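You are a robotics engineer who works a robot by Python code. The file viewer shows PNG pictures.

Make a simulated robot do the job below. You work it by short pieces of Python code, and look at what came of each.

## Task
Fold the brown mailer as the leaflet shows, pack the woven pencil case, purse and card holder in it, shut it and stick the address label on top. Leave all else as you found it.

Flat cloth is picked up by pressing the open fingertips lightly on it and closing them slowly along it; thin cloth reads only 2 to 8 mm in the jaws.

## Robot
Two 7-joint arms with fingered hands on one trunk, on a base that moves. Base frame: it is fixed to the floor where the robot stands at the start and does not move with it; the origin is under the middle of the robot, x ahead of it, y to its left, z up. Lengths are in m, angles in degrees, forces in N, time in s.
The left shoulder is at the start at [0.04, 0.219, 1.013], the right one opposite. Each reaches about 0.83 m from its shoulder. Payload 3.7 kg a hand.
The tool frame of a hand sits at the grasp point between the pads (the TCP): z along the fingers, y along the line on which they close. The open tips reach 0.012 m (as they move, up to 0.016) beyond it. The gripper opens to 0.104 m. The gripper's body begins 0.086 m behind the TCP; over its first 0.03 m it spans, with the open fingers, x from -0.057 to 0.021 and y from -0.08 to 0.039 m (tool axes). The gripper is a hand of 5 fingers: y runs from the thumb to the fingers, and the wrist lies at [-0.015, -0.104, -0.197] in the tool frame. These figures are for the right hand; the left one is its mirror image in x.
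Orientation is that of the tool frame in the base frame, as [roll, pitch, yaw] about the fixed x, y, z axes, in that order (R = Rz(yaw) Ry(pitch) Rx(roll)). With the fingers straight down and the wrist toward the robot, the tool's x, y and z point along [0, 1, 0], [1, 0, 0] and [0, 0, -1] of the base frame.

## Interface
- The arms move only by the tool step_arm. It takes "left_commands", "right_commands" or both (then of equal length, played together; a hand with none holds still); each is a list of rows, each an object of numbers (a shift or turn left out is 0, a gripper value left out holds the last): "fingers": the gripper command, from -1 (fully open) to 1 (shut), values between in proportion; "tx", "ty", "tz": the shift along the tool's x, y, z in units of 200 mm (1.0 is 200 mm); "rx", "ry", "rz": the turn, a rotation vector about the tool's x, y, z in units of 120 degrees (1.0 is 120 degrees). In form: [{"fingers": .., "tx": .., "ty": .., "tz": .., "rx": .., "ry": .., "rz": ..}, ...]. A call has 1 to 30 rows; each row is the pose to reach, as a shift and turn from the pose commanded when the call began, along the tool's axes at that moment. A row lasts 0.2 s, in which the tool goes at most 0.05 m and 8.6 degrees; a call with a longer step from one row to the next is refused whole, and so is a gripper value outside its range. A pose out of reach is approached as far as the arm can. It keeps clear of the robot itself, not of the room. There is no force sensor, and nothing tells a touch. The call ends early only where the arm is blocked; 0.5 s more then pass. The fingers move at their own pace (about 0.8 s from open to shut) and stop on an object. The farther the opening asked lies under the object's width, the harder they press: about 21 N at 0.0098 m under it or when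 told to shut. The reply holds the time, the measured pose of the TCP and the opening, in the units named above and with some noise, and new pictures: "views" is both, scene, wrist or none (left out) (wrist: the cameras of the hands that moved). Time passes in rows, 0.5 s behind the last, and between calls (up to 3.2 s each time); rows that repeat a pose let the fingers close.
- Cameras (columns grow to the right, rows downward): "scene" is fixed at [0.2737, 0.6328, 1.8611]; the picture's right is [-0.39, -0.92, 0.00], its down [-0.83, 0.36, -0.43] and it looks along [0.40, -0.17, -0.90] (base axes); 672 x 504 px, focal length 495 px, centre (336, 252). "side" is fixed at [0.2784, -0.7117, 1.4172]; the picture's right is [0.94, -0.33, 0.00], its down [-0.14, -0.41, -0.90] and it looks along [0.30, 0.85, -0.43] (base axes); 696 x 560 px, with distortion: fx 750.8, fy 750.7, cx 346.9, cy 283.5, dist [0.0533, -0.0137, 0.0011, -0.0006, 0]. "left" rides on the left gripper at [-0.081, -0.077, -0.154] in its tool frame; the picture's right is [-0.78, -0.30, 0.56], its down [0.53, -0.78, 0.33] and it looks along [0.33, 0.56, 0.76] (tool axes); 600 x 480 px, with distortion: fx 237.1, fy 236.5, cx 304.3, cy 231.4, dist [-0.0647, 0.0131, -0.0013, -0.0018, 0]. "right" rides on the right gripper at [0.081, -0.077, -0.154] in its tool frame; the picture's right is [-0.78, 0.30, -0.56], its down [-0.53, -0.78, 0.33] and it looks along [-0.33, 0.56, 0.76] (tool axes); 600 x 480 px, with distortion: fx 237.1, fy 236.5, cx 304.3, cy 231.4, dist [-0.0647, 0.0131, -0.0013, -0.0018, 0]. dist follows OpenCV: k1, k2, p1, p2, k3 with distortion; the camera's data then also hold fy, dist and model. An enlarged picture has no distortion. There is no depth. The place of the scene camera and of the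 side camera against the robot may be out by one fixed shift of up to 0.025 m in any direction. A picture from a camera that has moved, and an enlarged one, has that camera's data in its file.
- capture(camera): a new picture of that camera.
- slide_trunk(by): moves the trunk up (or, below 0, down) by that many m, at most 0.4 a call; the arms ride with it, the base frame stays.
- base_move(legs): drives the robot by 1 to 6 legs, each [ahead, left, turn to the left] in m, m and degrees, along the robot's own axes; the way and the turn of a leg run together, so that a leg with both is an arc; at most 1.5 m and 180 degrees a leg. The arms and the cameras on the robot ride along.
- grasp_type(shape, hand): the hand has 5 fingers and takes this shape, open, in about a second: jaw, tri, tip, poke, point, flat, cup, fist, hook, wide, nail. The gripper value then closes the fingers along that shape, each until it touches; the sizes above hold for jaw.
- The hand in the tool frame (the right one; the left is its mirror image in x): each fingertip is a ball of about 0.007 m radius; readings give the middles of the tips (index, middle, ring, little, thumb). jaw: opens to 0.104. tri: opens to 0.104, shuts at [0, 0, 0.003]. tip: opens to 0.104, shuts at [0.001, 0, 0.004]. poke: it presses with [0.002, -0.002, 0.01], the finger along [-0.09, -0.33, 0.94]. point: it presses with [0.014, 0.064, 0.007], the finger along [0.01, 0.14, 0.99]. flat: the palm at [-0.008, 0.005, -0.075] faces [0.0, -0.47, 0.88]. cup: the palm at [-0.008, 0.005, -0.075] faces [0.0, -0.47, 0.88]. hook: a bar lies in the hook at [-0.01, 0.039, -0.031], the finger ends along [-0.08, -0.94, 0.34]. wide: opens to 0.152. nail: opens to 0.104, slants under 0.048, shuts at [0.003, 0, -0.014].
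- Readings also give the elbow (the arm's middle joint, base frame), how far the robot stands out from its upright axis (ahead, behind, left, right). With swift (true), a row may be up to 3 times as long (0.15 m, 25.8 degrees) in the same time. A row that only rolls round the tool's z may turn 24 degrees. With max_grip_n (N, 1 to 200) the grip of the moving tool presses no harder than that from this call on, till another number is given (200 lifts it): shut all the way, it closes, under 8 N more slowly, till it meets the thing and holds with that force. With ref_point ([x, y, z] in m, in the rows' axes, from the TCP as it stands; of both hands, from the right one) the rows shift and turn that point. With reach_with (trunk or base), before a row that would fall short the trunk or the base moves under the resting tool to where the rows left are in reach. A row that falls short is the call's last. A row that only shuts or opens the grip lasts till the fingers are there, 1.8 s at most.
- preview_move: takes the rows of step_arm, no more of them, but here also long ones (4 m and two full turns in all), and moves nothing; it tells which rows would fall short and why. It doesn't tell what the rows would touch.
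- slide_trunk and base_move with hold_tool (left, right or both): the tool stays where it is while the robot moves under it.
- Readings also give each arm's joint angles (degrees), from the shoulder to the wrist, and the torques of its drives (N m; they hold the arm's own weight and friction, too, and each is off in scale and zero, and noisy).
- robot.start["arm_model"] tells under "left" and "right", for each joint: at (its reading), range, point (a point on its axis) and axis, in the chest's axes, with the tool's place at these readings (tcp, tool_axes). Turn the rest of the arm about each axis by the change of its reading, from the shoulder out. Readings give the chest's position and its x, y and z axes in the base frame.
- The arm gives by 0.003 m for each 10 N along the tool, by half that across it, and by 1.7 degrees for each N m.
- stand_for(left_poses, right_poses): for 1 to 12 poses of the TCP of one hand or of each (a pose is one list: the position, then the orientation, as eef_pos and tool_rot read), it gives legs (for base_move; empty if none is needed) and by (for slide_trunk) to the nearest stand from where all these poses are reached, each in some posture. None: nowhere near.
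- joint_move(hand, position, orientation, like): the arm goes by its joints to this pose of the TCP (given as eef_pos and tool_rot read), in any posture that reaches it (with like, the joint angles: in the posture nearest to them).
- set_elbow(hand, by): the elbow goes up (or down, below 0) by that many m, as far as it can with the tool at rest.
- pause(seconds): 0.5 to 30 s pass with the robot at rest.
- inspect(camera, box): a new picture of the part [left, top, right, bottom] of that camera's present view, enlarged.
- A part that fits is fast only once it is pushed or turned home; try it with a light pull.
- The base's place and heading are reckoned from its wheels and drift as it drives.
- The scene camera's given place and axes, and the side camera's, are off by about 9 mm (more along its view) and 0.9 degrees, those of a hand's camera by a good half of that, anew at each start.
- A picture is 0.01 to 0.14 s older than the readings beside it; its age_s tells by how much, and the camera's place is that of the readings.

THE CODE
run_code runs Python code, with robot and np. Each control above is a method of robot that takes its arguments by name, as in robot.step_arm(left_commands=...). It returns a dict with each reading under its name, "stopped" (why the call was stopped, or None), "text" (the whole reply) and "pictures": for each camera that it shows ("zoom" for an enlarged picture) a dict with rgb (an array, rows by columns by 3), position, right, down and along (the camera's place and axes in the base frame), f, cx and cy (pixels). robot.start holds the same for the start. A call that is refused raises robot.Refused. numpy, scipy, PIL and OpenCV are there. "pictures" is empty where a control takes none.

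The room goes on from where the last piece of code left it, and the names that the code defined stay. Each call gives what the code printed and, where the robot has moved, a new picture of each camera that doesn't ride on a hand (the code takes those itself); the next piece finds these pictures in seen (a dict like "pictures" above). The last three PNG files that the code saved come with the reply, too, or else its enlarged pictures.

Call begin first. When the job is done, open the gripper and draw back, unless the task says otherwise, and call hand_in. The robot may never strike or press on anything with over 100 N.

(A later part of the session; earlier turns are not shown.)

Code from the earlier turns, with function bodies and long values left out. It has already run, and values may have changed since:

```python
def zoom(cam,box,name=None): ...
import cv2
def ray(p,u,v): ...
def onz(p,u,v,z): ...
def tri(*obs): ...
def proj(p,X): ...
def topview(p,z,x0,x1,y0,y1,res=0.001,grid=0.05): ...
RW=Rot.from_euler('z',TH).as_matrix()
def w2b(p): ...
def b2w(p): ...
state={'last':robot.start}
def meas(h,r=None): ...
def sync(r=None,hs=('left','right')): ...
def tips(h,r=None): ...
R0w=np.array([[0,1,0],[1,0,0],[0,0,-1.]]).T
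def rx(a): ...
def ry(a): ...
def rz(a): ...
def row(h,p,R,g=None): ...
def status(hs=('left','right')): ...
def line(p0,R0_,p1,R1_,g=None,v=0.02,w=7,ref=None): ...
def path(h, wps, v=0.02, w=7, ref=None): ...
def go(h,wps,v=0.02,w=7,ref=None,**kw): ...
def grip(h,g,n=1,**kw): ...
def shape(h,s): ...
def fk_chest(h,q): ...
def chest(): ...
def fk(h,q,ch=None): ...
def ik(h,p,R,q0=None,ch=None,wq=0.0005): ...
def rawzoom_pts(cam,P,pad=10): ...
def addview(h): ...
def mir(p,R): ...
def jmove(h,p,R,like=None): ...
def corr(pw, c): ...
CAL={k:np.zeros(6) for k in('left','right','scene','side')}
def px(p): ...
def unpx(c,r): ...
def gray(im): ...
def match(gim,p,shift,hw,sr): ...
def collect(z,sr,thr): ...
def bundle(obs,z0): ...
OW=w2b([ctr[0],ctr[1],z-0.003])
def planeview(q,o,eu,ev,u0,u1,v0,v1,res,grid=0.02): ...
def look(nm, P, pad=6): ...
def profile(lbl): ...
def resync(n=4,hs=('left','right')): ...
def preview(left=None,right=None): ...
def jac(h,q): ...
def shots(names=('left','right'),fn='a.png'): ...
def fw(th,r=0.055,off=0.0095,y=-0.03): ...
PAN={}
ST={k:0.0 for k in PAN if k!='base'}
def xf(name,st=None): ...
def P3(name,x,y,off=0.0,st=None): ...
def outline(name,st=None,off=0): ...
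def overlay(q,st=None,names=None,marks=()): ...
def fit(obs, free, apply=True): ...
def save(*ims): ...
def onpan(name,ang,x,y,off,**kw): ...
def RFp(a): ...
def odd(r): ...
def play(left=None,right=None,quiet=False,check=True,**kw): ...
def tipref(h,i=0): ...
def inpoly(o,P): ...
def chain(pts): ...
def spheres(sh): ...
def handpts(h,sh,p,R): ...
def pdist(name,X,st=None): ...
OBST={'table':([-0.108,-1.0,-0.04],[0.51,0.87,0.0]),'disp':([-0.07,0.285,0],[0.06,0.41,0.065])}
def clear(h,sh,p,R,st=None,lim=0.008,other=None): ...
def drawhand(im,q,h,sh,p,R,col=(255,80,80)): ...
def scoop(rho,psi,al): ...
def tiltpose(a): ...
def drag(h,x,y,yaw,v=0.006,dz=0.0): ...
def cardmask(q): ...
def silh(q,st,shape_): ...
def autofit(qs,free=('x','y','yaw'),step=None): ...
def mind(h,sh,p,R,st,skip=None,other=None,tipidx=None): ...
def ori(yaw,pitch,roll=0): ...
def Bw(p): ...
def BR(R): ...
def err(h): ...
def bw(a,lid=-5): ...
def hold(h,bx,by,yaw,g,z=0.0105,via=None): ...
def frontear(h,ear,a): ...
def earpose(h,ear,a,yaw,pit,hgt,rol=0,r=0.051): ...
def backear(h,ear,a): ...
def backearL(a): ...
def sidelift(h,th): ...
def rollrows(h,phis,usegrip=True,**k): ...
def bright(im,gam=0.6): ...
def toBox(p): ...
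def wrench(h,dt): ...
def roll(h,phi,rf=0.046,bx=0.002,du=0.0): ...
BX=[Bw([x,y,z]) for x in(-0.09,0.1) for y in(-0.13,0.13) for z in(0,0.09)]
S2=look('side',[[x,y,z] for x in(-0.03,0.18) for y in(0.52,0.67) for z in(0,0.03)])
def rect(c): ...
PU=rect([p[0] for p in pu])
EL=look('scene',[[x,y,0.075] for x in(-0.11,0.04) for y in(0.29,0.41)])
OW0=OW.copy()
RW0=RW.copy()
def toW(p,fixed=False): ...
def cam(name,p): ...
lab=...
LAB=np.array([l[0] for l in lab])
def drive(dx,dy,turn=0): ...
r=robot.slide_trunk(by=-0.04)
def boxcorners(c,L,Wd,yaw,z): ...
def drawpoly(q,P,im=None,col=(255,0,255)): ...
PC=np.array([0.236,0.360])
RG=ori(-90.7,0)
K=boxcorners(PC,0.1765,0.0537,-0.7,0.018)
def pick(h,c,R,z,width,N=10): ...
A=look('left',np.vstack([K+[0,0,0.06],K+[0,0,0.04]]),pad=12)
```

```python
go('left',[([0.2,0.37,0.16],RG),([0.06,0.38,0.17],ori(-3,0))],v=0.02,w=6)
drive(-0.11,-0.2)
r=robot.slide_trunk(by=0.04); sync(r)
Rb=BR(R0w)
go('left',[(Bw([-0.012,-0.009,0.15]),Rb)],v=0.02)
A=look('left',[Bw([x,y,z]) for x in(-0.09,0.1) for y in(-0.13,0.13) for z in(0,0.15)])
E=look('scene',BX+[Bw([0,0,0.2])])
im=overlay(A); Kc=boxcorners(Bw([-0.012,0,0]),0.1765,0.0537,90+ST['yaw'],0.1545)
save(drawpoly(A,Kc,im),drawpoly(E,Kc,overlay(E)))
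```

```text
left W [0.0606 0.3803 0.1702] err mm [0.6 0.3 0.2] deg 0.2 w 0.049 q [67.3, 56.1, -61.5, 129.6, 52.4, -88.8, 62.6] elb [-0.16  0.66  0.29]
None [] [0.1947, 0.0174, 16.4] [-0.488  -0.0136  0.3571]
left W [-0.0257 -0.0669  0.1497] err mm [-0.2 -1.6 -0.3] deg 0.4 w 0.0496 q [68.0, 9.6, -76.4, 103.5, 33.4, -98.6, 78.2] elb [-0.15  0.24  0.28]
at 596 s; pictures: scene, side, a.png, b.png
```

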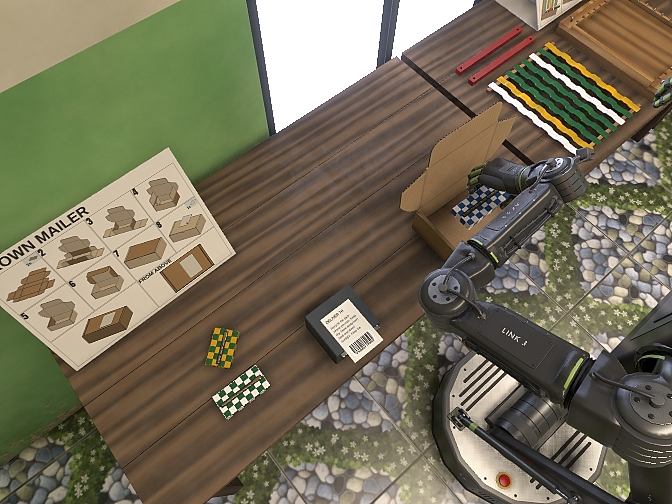

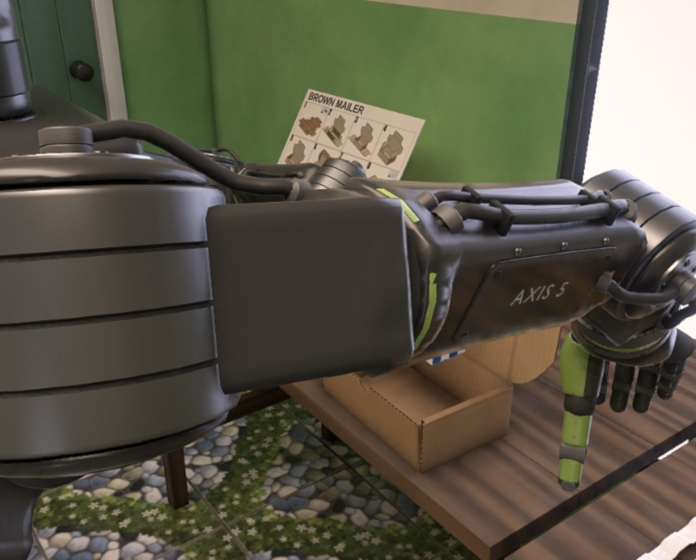

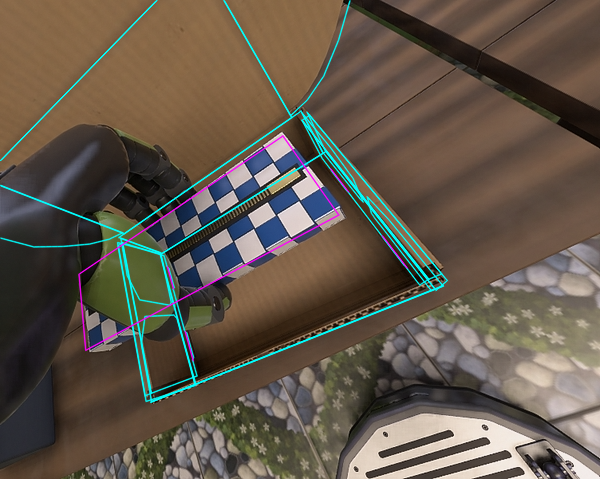

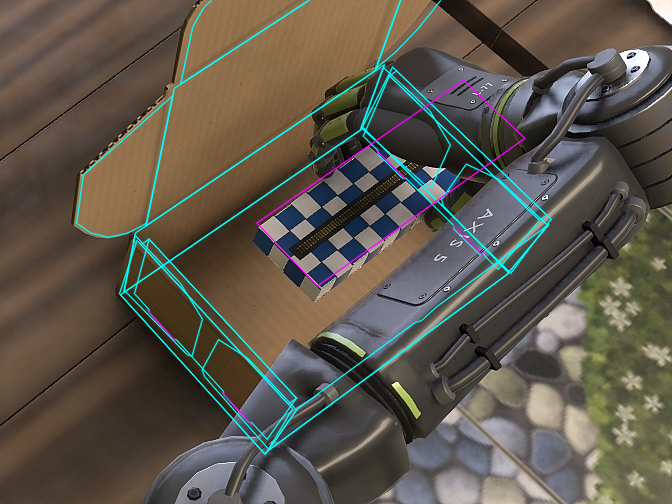

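```python
def place(h,bx,by,R,z,wopen):
    print(clear(h,'jaw0',Bw([bx,by,z]),R,None,0.012))
    go(h,[(Bw([bx,by,0.1]),R),(Bw([bx,by,z+0.012]),R)],v=0.012,quiet=True)
    t0=np.array(state['last'][h+'_joint torques'])
    go(h,[(Bw([bx,by,z]),R)],v=0.004); print(np.round(wrench(h,np.array(state['last'][h+'_joint torques'])-t0)[:3],1))
    grip(h,1-wopen/0.052,quiet=True,max_grip_n=200); print(state['last'][h+'_grip_width'])
    go(h,[(Bw([bx,by,z+0.03]),R)],v=0.008,quiet=True); go(h,[(Bw([bx-0.01,by,0.16]),R)],v=0.02)
place('left',-0.003,-0.006,Rb,0.0165,0.066)
A=look('left',BX); save(overlay(A,None,['base']))
```

```text
{'base:i': 3, 'base:m': 2, 'base:r': 6, 'base:t': 4, 'table:i': 6, 'table:m': 5, 'table:r': 9, 'table:t': 7}
left W [-0.0166 -0.0641  0.0174] err mm [-0.3 -1.2  0.9] deg 0.2 w 0.0486 q [57.0, 10.4, -85.6, 92.4, 21.2, -82.2, 80.5] elb [-0.18  0.24  0.23]
[-0.4 -1.5  0. ]
0.0676
left W [-0.025  -0.0635  0.1587] err mm [ 1.3 -1.3 -1.3] deg 0.1 w 0.0674 q [68.6, 10.1, -75.2, 104.5, 34.1, -99.6, 77.7] elb [-0.15  0.24  0.29]
at 608 s; pictures: scene, side, a.png
```

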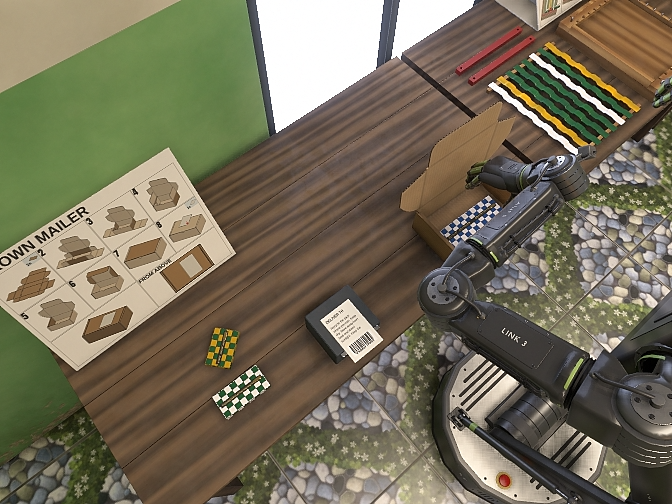

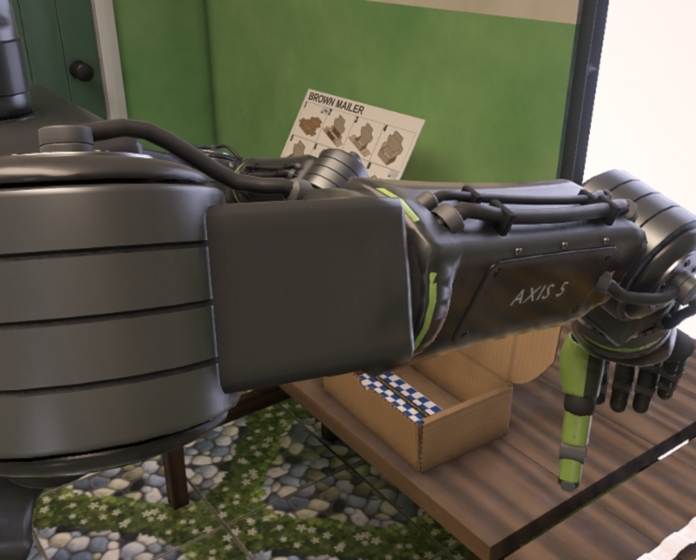

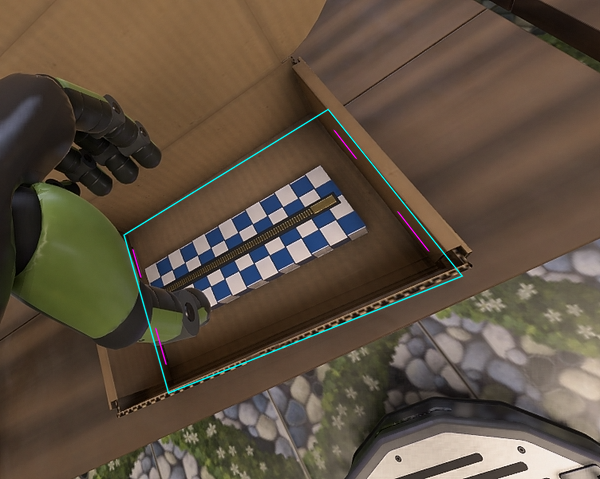

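```python
go('left',[([-0.05,0.2,0.17],R0w,-1),([-0.03,0.45,0.17],R0w)],v=0.03)
drive(0.01,0.05)
RG=ori(-1.5,0)
go('left',[([-0.02,0.64,0.11],RG)],v=0.025)
K=boxcorners(PU[0],0.1075,0.0544,-91.5,0.014)
A=look('left',np.vstack([K,K-[0,0,0.014]]),pad=15)
save(drawpoly(A,K))
```

```text
left W [-0.0293  0.4488  0.1684] err mm [ 0.7 -1.2 -1.6] deg 0.3 w 0.0964 q [54.4, 88.3, -59.1, 104.1, 75.8, -50.1, 20.1] elb [-0.42  0.52  0.39]
None [] [0.1945, 0.0626, 16.7] [-0.4789  0.0403  0.3961]
left W [-0.02    0.6393  0.1116] err mm [ 0.  -0.7  1.6] deg 0.4 w 0.0964 q [48.2, 85.0, -60.6, 72.9, 103.2, -41.7, -21.3] elb [-0.4   0.57  0.37]
at 619 s; pictures: scene, side, a.png
```

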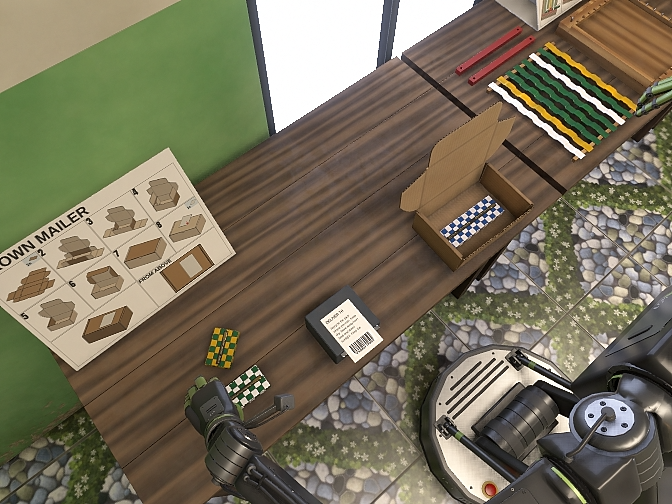

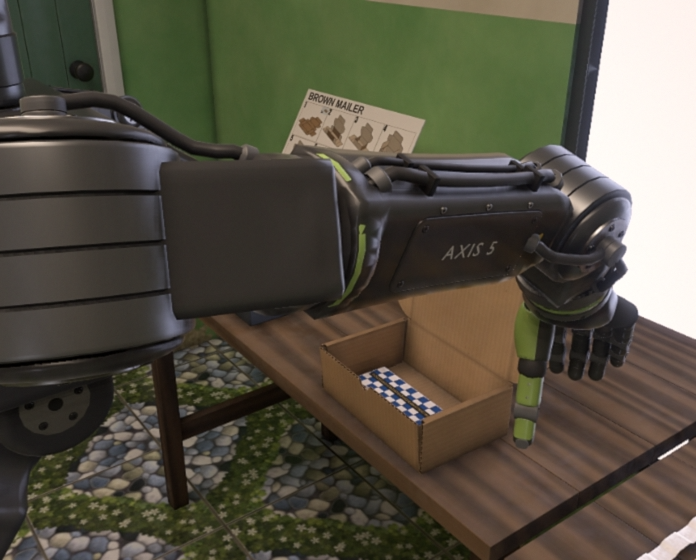

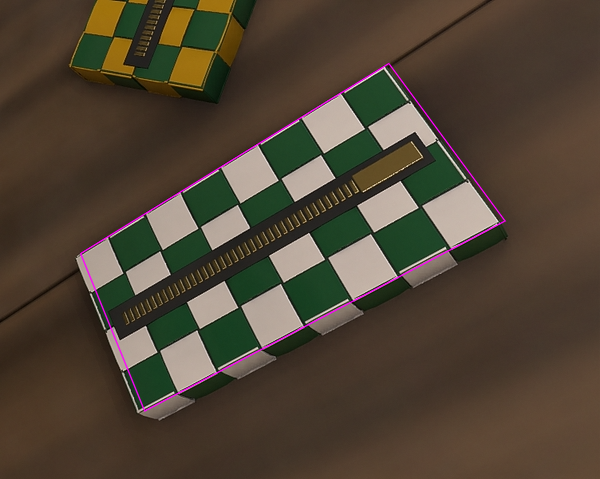

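```python
import inspect as _ins
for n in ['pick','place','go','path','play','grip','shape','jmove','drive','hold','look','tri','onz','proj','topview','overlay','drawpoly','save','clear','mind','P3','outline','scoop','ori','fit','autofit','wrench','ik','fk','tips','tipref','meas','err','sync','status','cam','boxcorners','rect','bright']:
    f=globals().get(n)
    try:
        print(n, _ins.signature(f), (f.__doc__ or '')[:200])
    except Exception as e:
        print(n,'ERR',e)
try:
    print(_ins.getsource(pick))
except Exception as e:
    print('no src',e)
print(ST)
status()
print(PAN.keys())
print(OBST)
```

```text
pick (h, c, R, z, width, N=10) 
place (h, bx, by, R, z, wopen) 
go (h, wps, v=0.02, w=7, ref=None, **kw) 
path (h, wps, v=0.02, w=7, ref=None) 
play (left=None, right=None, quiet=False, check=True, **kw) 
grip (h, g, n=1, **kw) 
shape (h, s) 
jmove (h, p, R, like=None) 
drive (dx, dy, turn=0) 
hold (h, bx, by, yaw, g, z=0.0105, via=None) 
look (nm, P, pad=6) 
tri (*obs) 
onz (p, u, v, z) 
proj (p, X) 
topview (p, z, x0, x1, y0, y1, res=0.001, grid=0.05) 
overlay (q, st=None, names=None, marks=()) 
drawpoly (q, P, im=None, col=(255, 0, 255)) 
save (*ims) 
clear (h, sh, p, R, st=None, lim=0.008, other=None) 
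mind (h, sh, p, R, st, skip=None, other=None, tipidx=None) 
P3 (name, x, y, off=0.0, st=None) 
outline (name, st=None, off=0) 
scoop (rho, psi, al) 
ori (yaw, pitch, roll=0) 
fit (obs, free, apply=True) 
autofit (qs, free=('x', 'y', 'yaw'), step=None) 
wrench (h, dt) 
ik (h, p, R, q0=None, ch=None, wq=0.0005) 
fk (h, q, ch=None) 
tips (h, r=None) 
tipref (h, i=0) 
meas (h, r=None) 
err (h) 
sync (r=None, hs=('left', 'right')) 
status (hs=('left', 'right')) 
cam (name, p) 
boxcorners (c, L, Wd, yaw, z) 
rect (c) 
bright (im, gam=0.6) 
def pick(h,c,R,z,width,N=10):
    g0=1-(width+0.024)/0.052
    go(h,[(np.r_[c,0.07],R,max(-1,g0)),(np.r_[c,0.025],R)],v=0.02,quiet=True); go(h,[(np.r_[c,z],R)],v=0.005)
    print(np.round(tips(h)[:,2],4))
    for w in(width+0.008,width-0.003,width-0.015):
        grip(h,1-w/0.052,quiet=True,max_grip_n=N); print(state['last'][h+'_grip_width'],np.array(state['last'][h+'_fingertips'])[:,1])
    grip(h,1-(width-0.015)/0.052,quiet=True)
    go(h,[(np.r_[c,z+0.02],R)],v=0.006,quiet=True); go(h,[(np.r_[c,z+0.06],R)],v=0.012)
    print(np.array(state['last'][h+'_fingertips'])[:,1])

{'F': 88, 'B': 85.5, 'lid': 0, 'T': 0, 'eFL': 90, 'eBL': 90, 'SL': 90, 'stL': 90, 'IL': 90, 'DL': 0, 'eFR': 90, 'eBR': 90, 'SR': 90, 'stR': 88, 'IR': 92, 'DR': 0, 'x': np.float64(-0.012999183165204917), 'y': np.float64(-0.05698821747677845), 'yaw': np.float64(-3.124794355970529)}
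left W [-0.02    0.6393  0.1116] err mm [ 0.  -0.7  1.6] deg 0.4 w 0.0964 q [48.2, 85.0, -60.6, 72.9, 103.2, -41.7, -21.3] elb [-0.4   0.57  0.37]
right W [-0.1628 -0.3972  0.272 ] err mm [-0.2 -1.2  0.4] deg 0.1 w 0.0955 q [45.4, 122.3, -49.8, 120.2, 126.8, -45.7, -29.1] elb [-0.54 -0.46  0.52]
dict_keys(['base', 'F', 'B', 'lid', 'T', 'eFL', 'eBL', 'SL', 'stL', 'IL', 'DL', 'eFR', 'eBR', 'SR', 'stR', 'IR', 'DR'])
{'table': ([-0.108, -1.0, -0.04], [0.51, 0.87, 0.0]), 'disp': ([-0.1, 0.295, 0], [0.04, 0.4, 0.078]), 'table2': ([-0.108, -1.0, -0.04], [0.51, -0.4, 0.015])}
at 619 s; pictures: none, as the robot has not moved
```

```python
for k,v in PAN.items(): print(k,v)
a=robot.capture(camera='scene')['pictures']['scene']; b=robot.capture(camera='side')['pictures']['side']
save(a['rgb'],b['rgb'])
```

```text
base (None, None, None, [(-0.074, -0.116), (-0.074, 0.116), (0.074, 0.116), (0.074, -0.116)])
F ('base', (-0.074, 0), (0, 1, 0), [(-0.074, -0.113), (-0.1475, -0.113), (-0.1475, -0.01), (-0.138, 0), (-0.1475, 0.01), (-0.1475, 0.113), (-0.074, 0.113)])
B ('base', (0.074, 0), (0, -1, 0), [(0.074, -0.113), (0.149, -0.113), (0.149, 0.113), (0.074, 0.113)])
lid ('B', (0.149, 0), (0, -1, 0), [(0.149, -0.104), (0.294, -0.104), (0.294, 0.104), (0.149, 0.104)])
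T ('lid', (0.294, 0), (0, -1, 0), [(0.294, -0.099), (0.345, -0.099), (0.357, -0.093), (0.363, -0.08), (0.363, 0.08), (0.357, 0.093), (0.345, 0.099), (0.294, 0.099)])
eFL ('F', (0, 0.113), (1, 0, 0), [(-0.077, 0.113), (-0.077, 0.178), (-0.081, 0.182), (-0.13, 0.182), (-0.1435, 0.158), (-0.146, 0.113)])
eBL ('B', (0, 0.113), (1, 0, 0), [(0.077, 0.113), (0.077, 0.178), (0.081, 0.182), (0.13, 0.182), (0.1435, 0.158), (0.146, 0.113)])
SL ('base', (0, 0.116), (1, 0, 0), [(-0.075, 0.116), (-0.075, 0.191), (0.075, 0.191), (0.075, 0.116)])
stL ('SL', (0, 0.191), (1, 0, 0), [(-0.071, 0.191), (-0.071, 0.198), (0.071, 0.198), (0.071, 0.191)])
IL ('stL', (0, 0.198), (1, 0, 0), [(-0.071, 0.198), (-0.068, 0.27), (-0.053, 0.27), (-0.051, 0.273), (-0.026, 0.273), (-0.024, 0.27), (0.024, 0.27), (0.026, 0.273), (0.051, 0.273), (0.053, 0.27), (0.068, 0.27), (0.071, 0.198)])
DL ('lid', (0, 0.104), (1, 0, 0), [(0.152, 0.104), (0.156, 0.121), (0.168, 0.139), (0.189, 0.156), (0.213, 0.17), (0.264, 0.17), (0.287, 0.104)])
eFR ('F', (0, -0.113), (-1, 0, 0), [(-0.077, -0.113), (-0.077, -0.178), (-0.081, -0.182), (-0.13, -0.182), (-0.1435, -0.158), (-0.146, -0.113)])
eBR ('B', (0, -0.113), (-1, 0, 0), [(0.077, -0.113), (0.077, -0.178), (0.081, -0.182), (0.13, -0.182), (0.1435, -0.158), (0.146, -0.113)])
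SR ('base', (0, -0.116), (-1, 0, 0), [(-0.075, -0.116), (-0.075, -0.191), (0.075, -0.191), (0.075, -0.116)])
stR ('SR', (0, -0.191), (-1, 0, 0), [(-0.071, -0.191), (-0.071, -0.198), (0.071, -0.198), (0.071, -0.191)])
IR ('stR', (0, -0.198), (-1, 0, 0), [(-0.071, -0.198), (-0.068, -0.27), (-0.053, -0.27), (-0.051, -0.273), (-0.026, -0.273), (-0.024, -0.27), (0.024, -0.27), (0.026, -0.273), (0.051, -0.273), (0.053, -0.27), (0.068, -0.27), (0.071, -0.198)])
DR ('lid', (0, -0.104), (-1, 0, 0), [(0.152, -0.104), (0.156, -0.121), (0.168, -0.139), (0.189, -0.156), (0.213, -0.17), (0.264, -0.17), (0.287, -0.104)])
at 621 s; pictures: a.png, b.png
```

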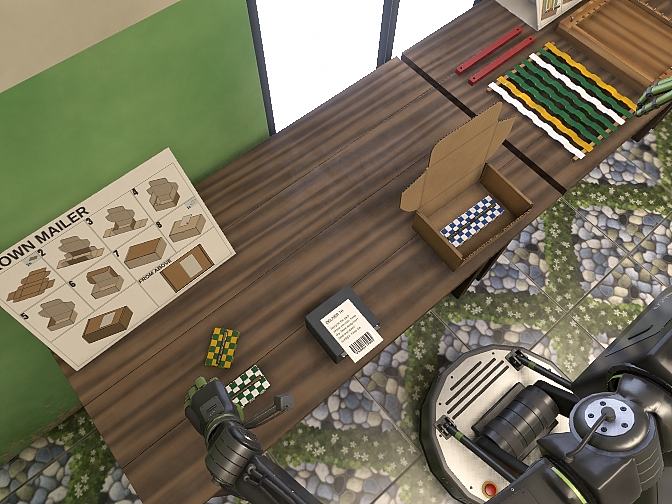

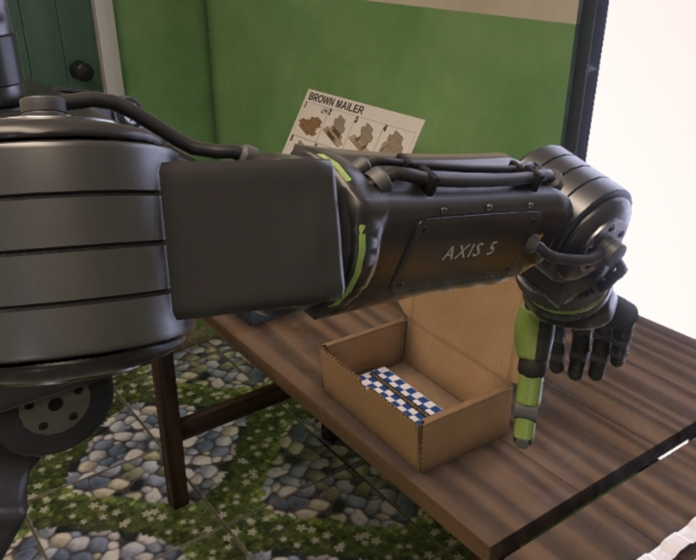

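```python
z=zoom('scene',[30,200,230,360]); save(z['rgb'])
```

```text
at 623 s; pictures: a.png
```

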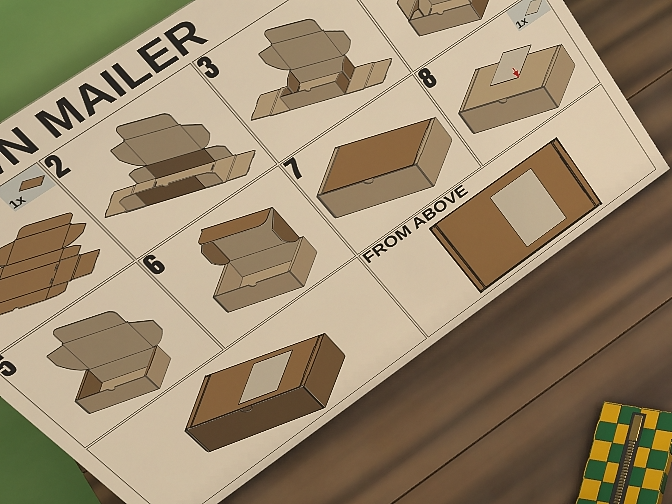

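```python
RG=ori(-1.5,0)
pick('left',[0.0115,0.599],RG,0.013,0.054)
q=cam('left',robot.capture(camera='left')['pictures']['left'])
s=look('scene',[[0.2,0.72,0],[-0.1,0.5,0],[0.2,0.5,0],[-0.1,0.72,0.1]])
save(q['rgb'],s['rgb'])
```

```text
left W [0.013  0.5975 0.0144] err mm [ 1.5 -1.5  1.4] deg 0.4 w 0.0789 q [42.6, 73.0, -62.5, 67.1, 95.7, -31.9, -16.7] elb [-0.35  0.55  0.32]
[0.0103 0.0107 0.0152 0.0293 0.0119]
0.0627 [ 0.0386  0.0381  0.0382  0.0345 -0.0391]
0.0506 [ 0.0306  0.0321  0.0319  0.0289 -0.0344]
0.049 [ 0.0306  0.0321  0.0317  0.0276 -0.0339]
left W [0.0111 0.5969 0.0752] err mm [-0.4 -2.1  2.2] deg 0.5 w 0.0489 q [46.7, 78.3, -60.3, 74.0, 92.3, -38.6, -11.2] elb [-0.37  0.57  0.35]
[ 0.0306  0.0309  0.0317  0.0276 -0.0339]
at 637 s; pictures: scene, side, a.png, b.png
```

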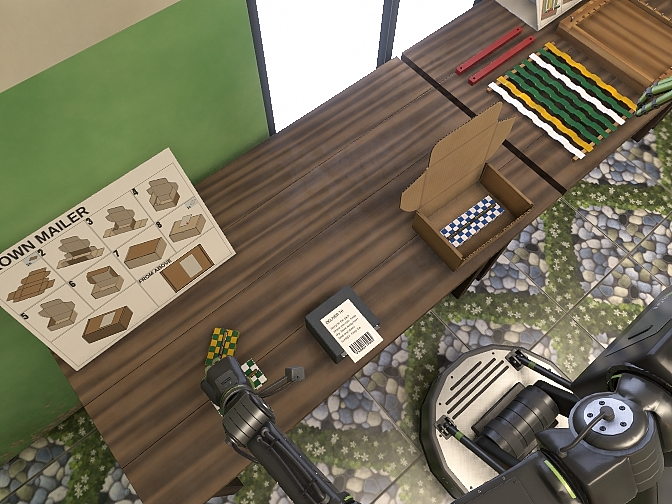

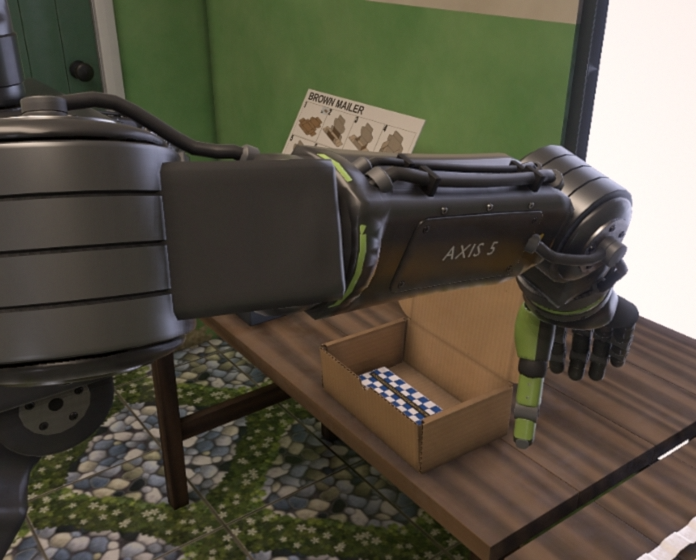

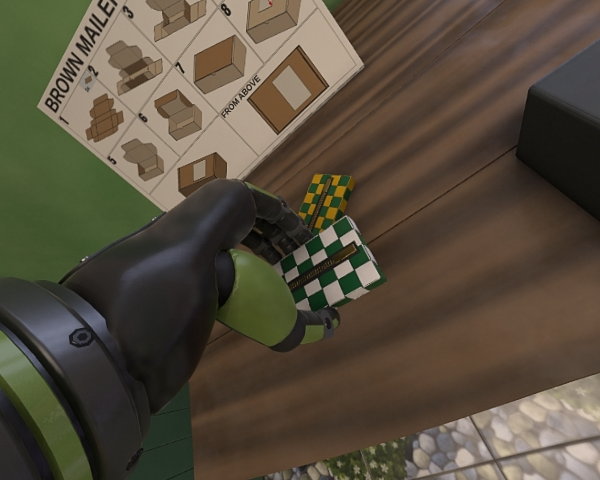

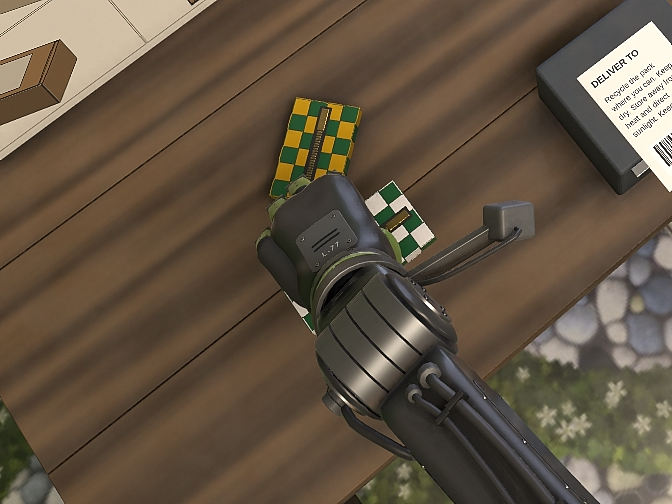

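```python
Rb=BR(R0w)
go('left',[([0.0115,0.599,0.17],RG),([-0.02,0.25,0.17],RG),(Bw([-0.01,-0.005,0.16]),Rb),(Bw([-0.003,-0.005,0.11]),Rb)],v=0.03)
q=cam('left',robot.capture(camera='left')['pictures']['left'])
s=look('scene',BX); s2=look('side',BX)
save(overlay(q),overlay(s),overlay(s2))
```

```text
left W [-0.0165 -0.0637  0.1084] err mm [-0.2 -1.9 -1.6] deg 0.2 w 0.0485 q [65.4, 2.2, -80.6, 94.3, 28.6, -94.4, 80.3] elb [-0.15  0.25  0.26]
at 647 s; pictures: scene, side, a.png, b.png, c.png
```

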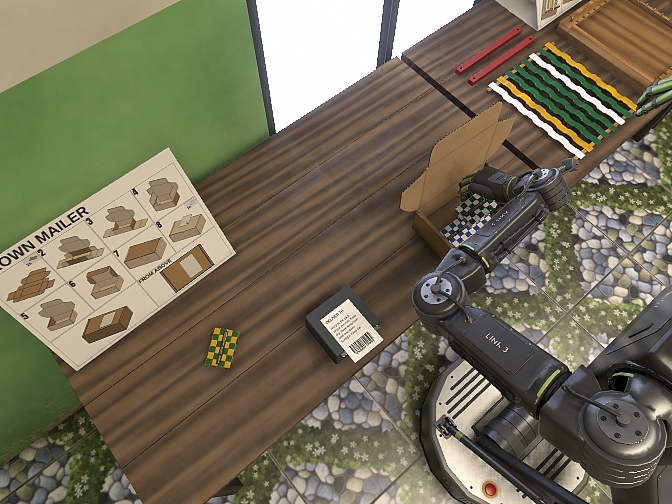

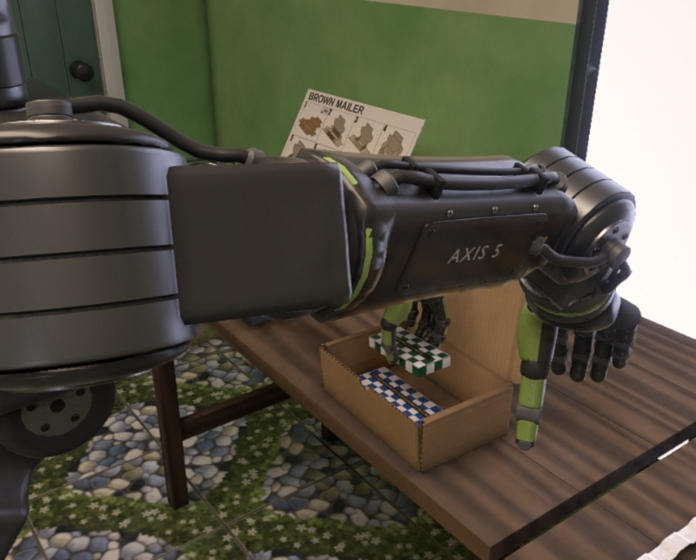

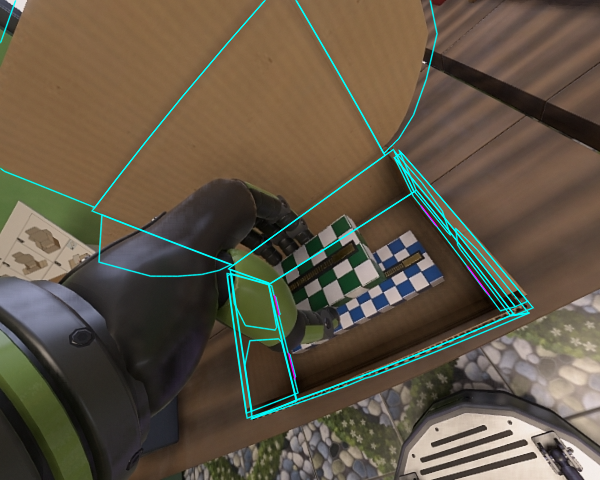

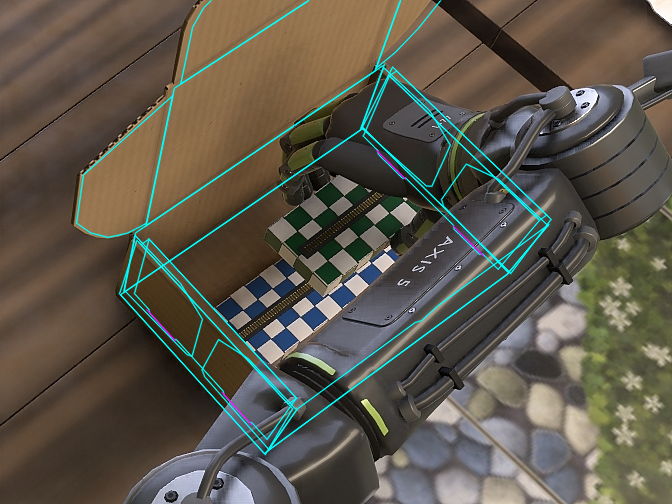

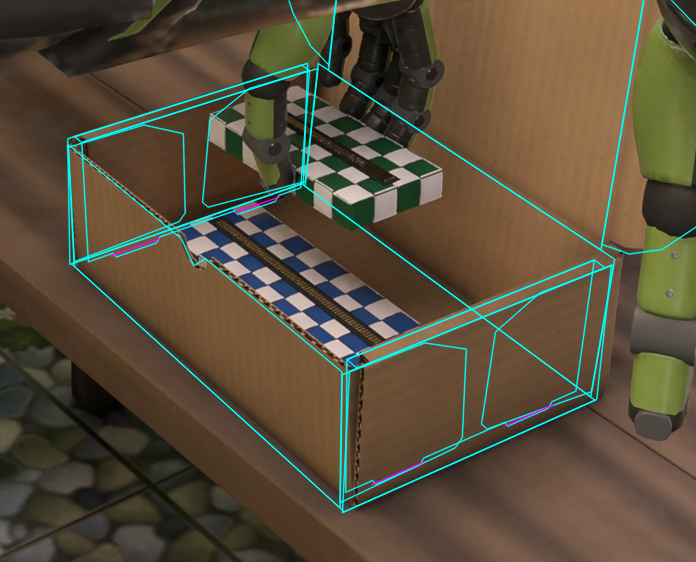

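```python
place('left',-0.002,-0.005,Rb,0.037,0.066)
q=cam('left',robot.capture(camera='left')['pictures']['left'])
s=look('scene',BX); s2=look('side',BX)
save(q['rgb'],s['rgb'],s2['rgb'])
```

```text
{}
left W [-0.0152 -0.0604  0.0374] err mm [0.1 1.5 0.4] deg 0.2 w 0.0485 q [59.6, 2.5, -86.1, 88.8, 22.8, -86.2, 82.5] elb [-0.16  0.25  0.24]
[-0.  -1.   0.4]
0.0651
left W [-0.0252 -0.0612  0.1595] err mm [ 0.   0.1 -0.5] deg 0.2 w 0.0651 q [69.7, 1.7, -77.0, 98.5, 33.1, -100.8, 80.2] elb [-0.14  0.25  0.29]
at 658 s; pictures: scene, side, a.png, b.png, c.png
```

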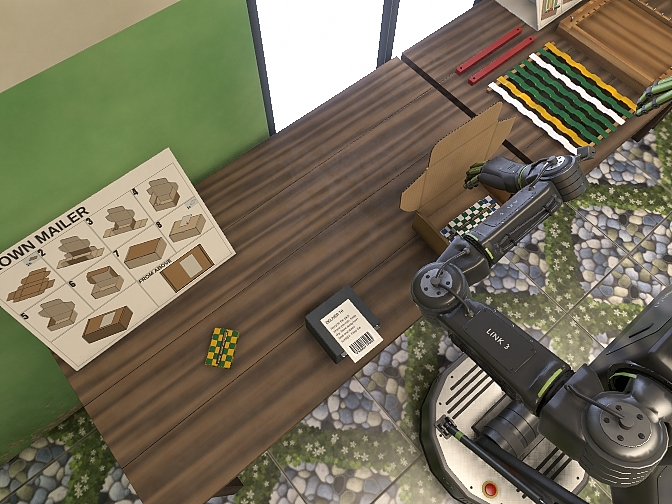

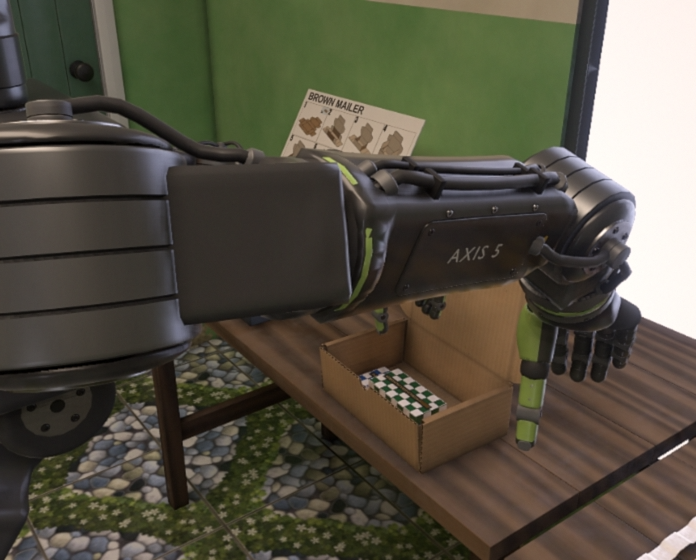

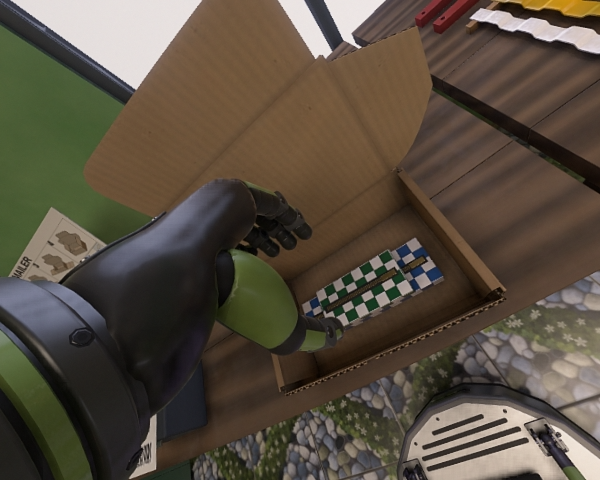

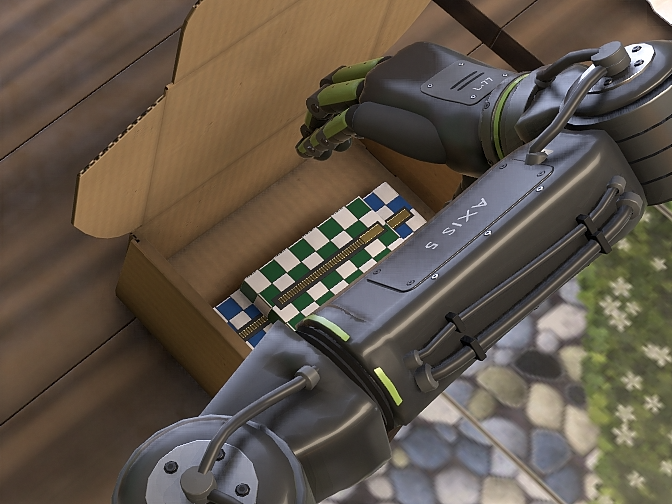

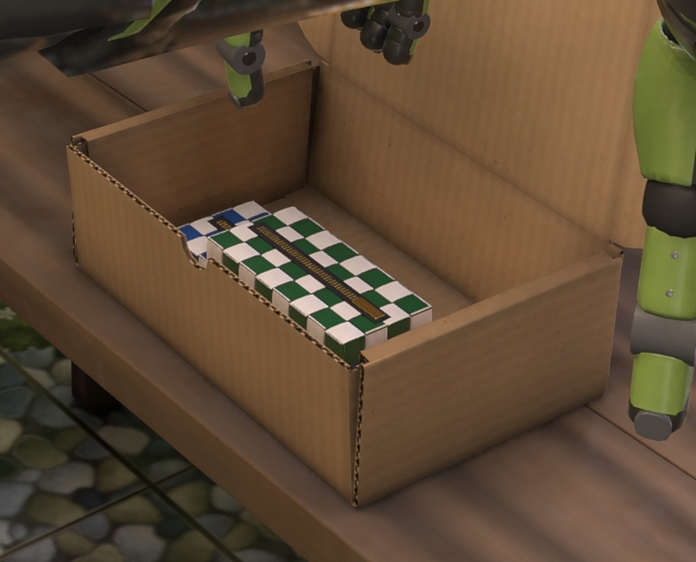

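```python
go('left',[([-0.02,0.25,0.17],RG,-1),([0.04,0.52,0.15],ori(20,0))],v=0.03)
RC=ori(41.5,0)
for R_ in (RC,ori(41.5,8)):
    print(ik('left',np.array([0.114,0.581,0.013]),R_))
    pv=robot.preview_move(left_commands=[row('left',np.array([0.114,0.581,0.08]),R_,None),row('left',np.array([0.114,0.581,0.012]),R_,None)]); print(pv['text'][:400])
CH=boxcorners([0.114,0.581],0.082,0.055,-48.5,0.012)
q=look('left',CH,30)
save(drawpoly(q,CH))
```

```text
left W [0.0415 0.5184 0.1512] err mm [ 1.5 -1.6  1.2] deg 0.3 w 0.0978 q [56.4, 74.9, -57.9, 93.4, 57.6, -60.7, 42.4] elb [-0.35  0.56  0.35]
(array([ 55.3809,  50.7904, -62.3147,  51.2089,  44.3404, -50.0422,
        52.3474]), np.float64(6.229291848410719e-07), np.float64(0.00033685909047038943))
every row is in reach
left fingertips at the last pose, as now bent (base frame): [[0.64, 0.797, 0.79], [0.626, 0.807, 0.789], [0.612, 0.816, 0.793], [0.598, 0.822, 0.811], [0.573, 0.701, 0.79]]
(array([ 50.1714,  53.4521, -60.8422,  59.7513,  30.8316, -47.7338,
        65.3745]), np.float64(4.035871621487488e-07), np.float64(0.0005614067024972309))
every row is in reach
left fingertips at the last pose, as now bent (base frame): [[0.64, 0.797, 0.798], [0.626, 0.807, 0.797], [0.612, 0.816, 0.801], [0.596, 0.819, 0.818], [0.573, 0.702, 0.782]]
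at 667 s; pictures: scene, side, a.png
```

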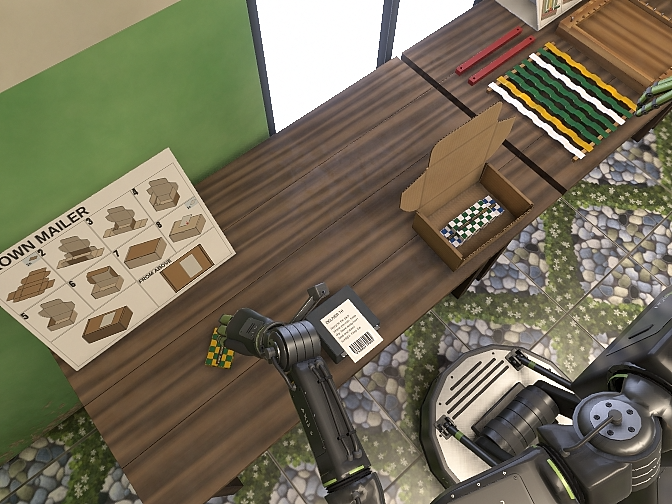

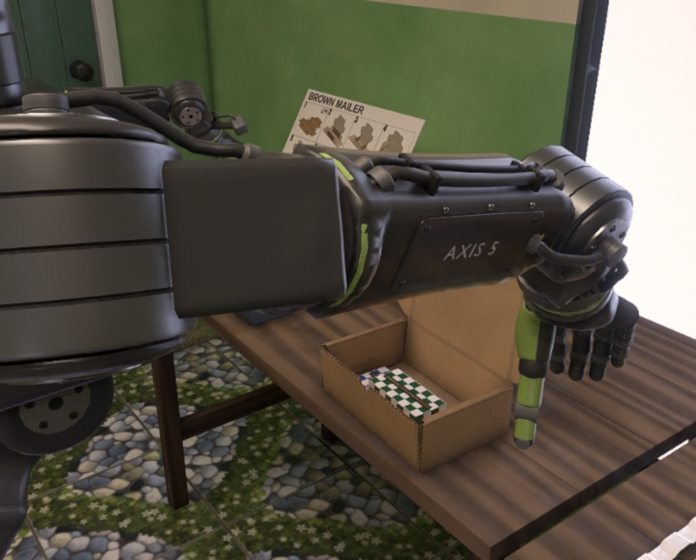

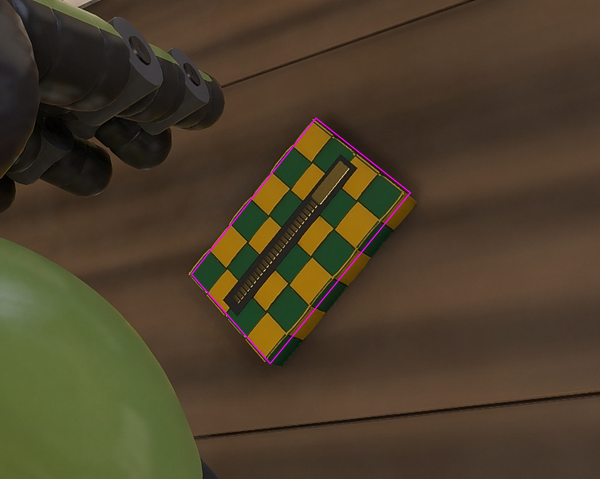

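```python
cc=np.array([0.114,0.581])+0.004*RC[:2,0]*(-1 if RC[1,0]>0 else 1)
print(cc)
go('left',[(np.r_[cc,0.09],RC)],v=0.02,quiet=True)
pick('left',cc,RC,0.0115,0.055)
q=cam('left',robot.capture(camera='left')['pictures']['left'])
save(q['rgb'])
```

```text
[0.1167 0.578 ]
left W [0.1174 0.5768 0.0135] err mm [ 0.8 -1.2  2. ] deg 0.2 w 0.0797 q [55.7, 50.3, -62.2, 51.7, 43.4, -51.1, 53.1] elb [-0.25  0.49  0.28]
[0.0089 0.0094 0.0135 0.0274 0.011 ]
0.0625 [ 0.0389  0.0386  0.0389  0.0417 -0.0393]
0.0521 [ 0.0334  0.0324  0.0326  0.034  -0.0338]
0.0493 [ 0.0324  0.0324  0.0322  0.0291 -0.0327]
left W [0.1176 0.577  0.0744] err mm [ 1.  -1.   2.9] deg 0.1 w 0.0487 q [60.7, 55.0, -62.8, 59.6, 45.7, -58.6, 52.7] elb [-0.26  0.51  0.31]
[ 0.0324  0.0324  0.0322  0.0277 -0.0327]
at 682 s; pictures: scene, side, a.png
```

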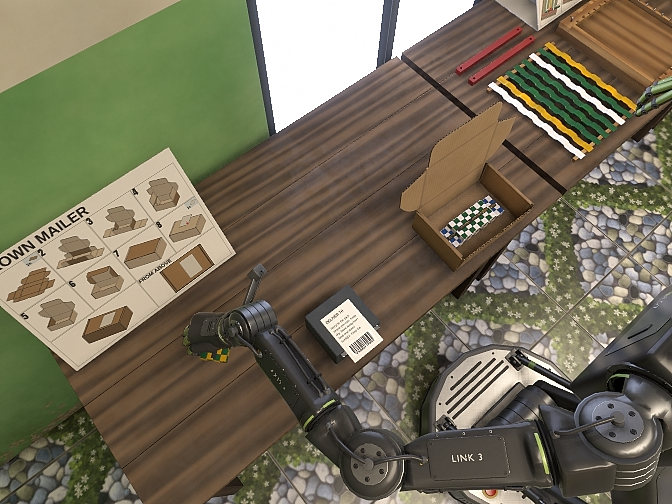

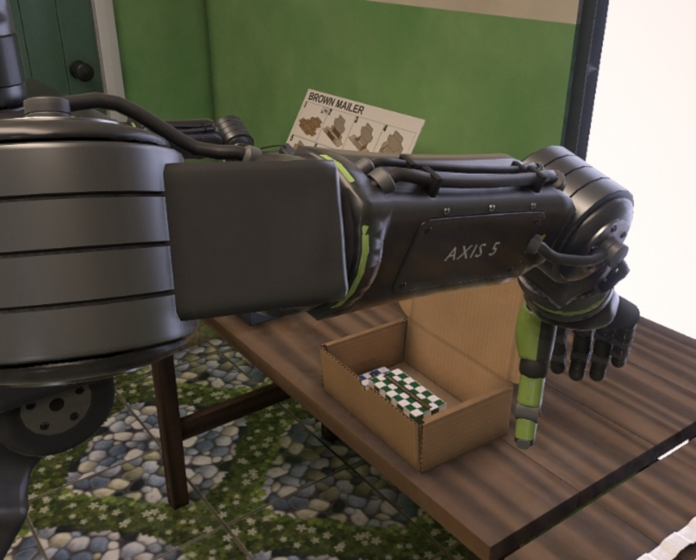

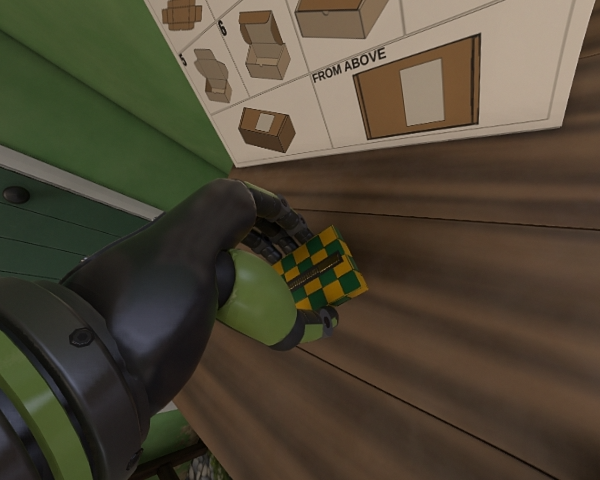

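```python
go('left',[(np.r_[cc,0.15],RC),([0.04,0.5,0.17],ori(20,0)),([-0.02,0.25,0.17],RG),(Bw([-0.01,-0.005,0.16]),Rb),(Bw([-0.002,-0.005,0.11]),Rb)],v=0.03)
place('left',-0.002,-0.005,Rb,0.0505,0.067)
q=cam('left',robot.capture(camera='left')['pictures']['left'])
s=look('scene',BX); s2=look('side',BX)
save(q['rgb'],s['rgb'],s2['rgb'])
```

```text
left W [-0.0154 -0.0634  0.1084] err mm [-0.2 -1.5 -1.6] deg 0.3 w 0.0485 q [65.6, 2.1, -80.8, 94.2, 28.7, -94.5, 80.5] elb [-0.15  0.25  0.27]
{}
left W [-0.0155 -0.0625  0.0493] err mm [-0.2 -0.6 -1.2] deg 0.3 w 0.0486 q [60.9, 2.4, -85.5, 90.0, 24.0, -87.8, 82.4] elb [-0.16  0.25  0.24]
[ 1.  -0.9  0. ]
0.0684
left W [-0.0257 -0.0614  0.1594] err mm [-0.4 -0.  -0.6] deg 0.3 w 0.0679 q [69.5, 1.5, -76.8, 98.4, 32.8, -101.1, 80.1] elb [-0.14  0.24  0.29]
at 699 s; pictures: scene, side, a.png, b.png, c.png
```

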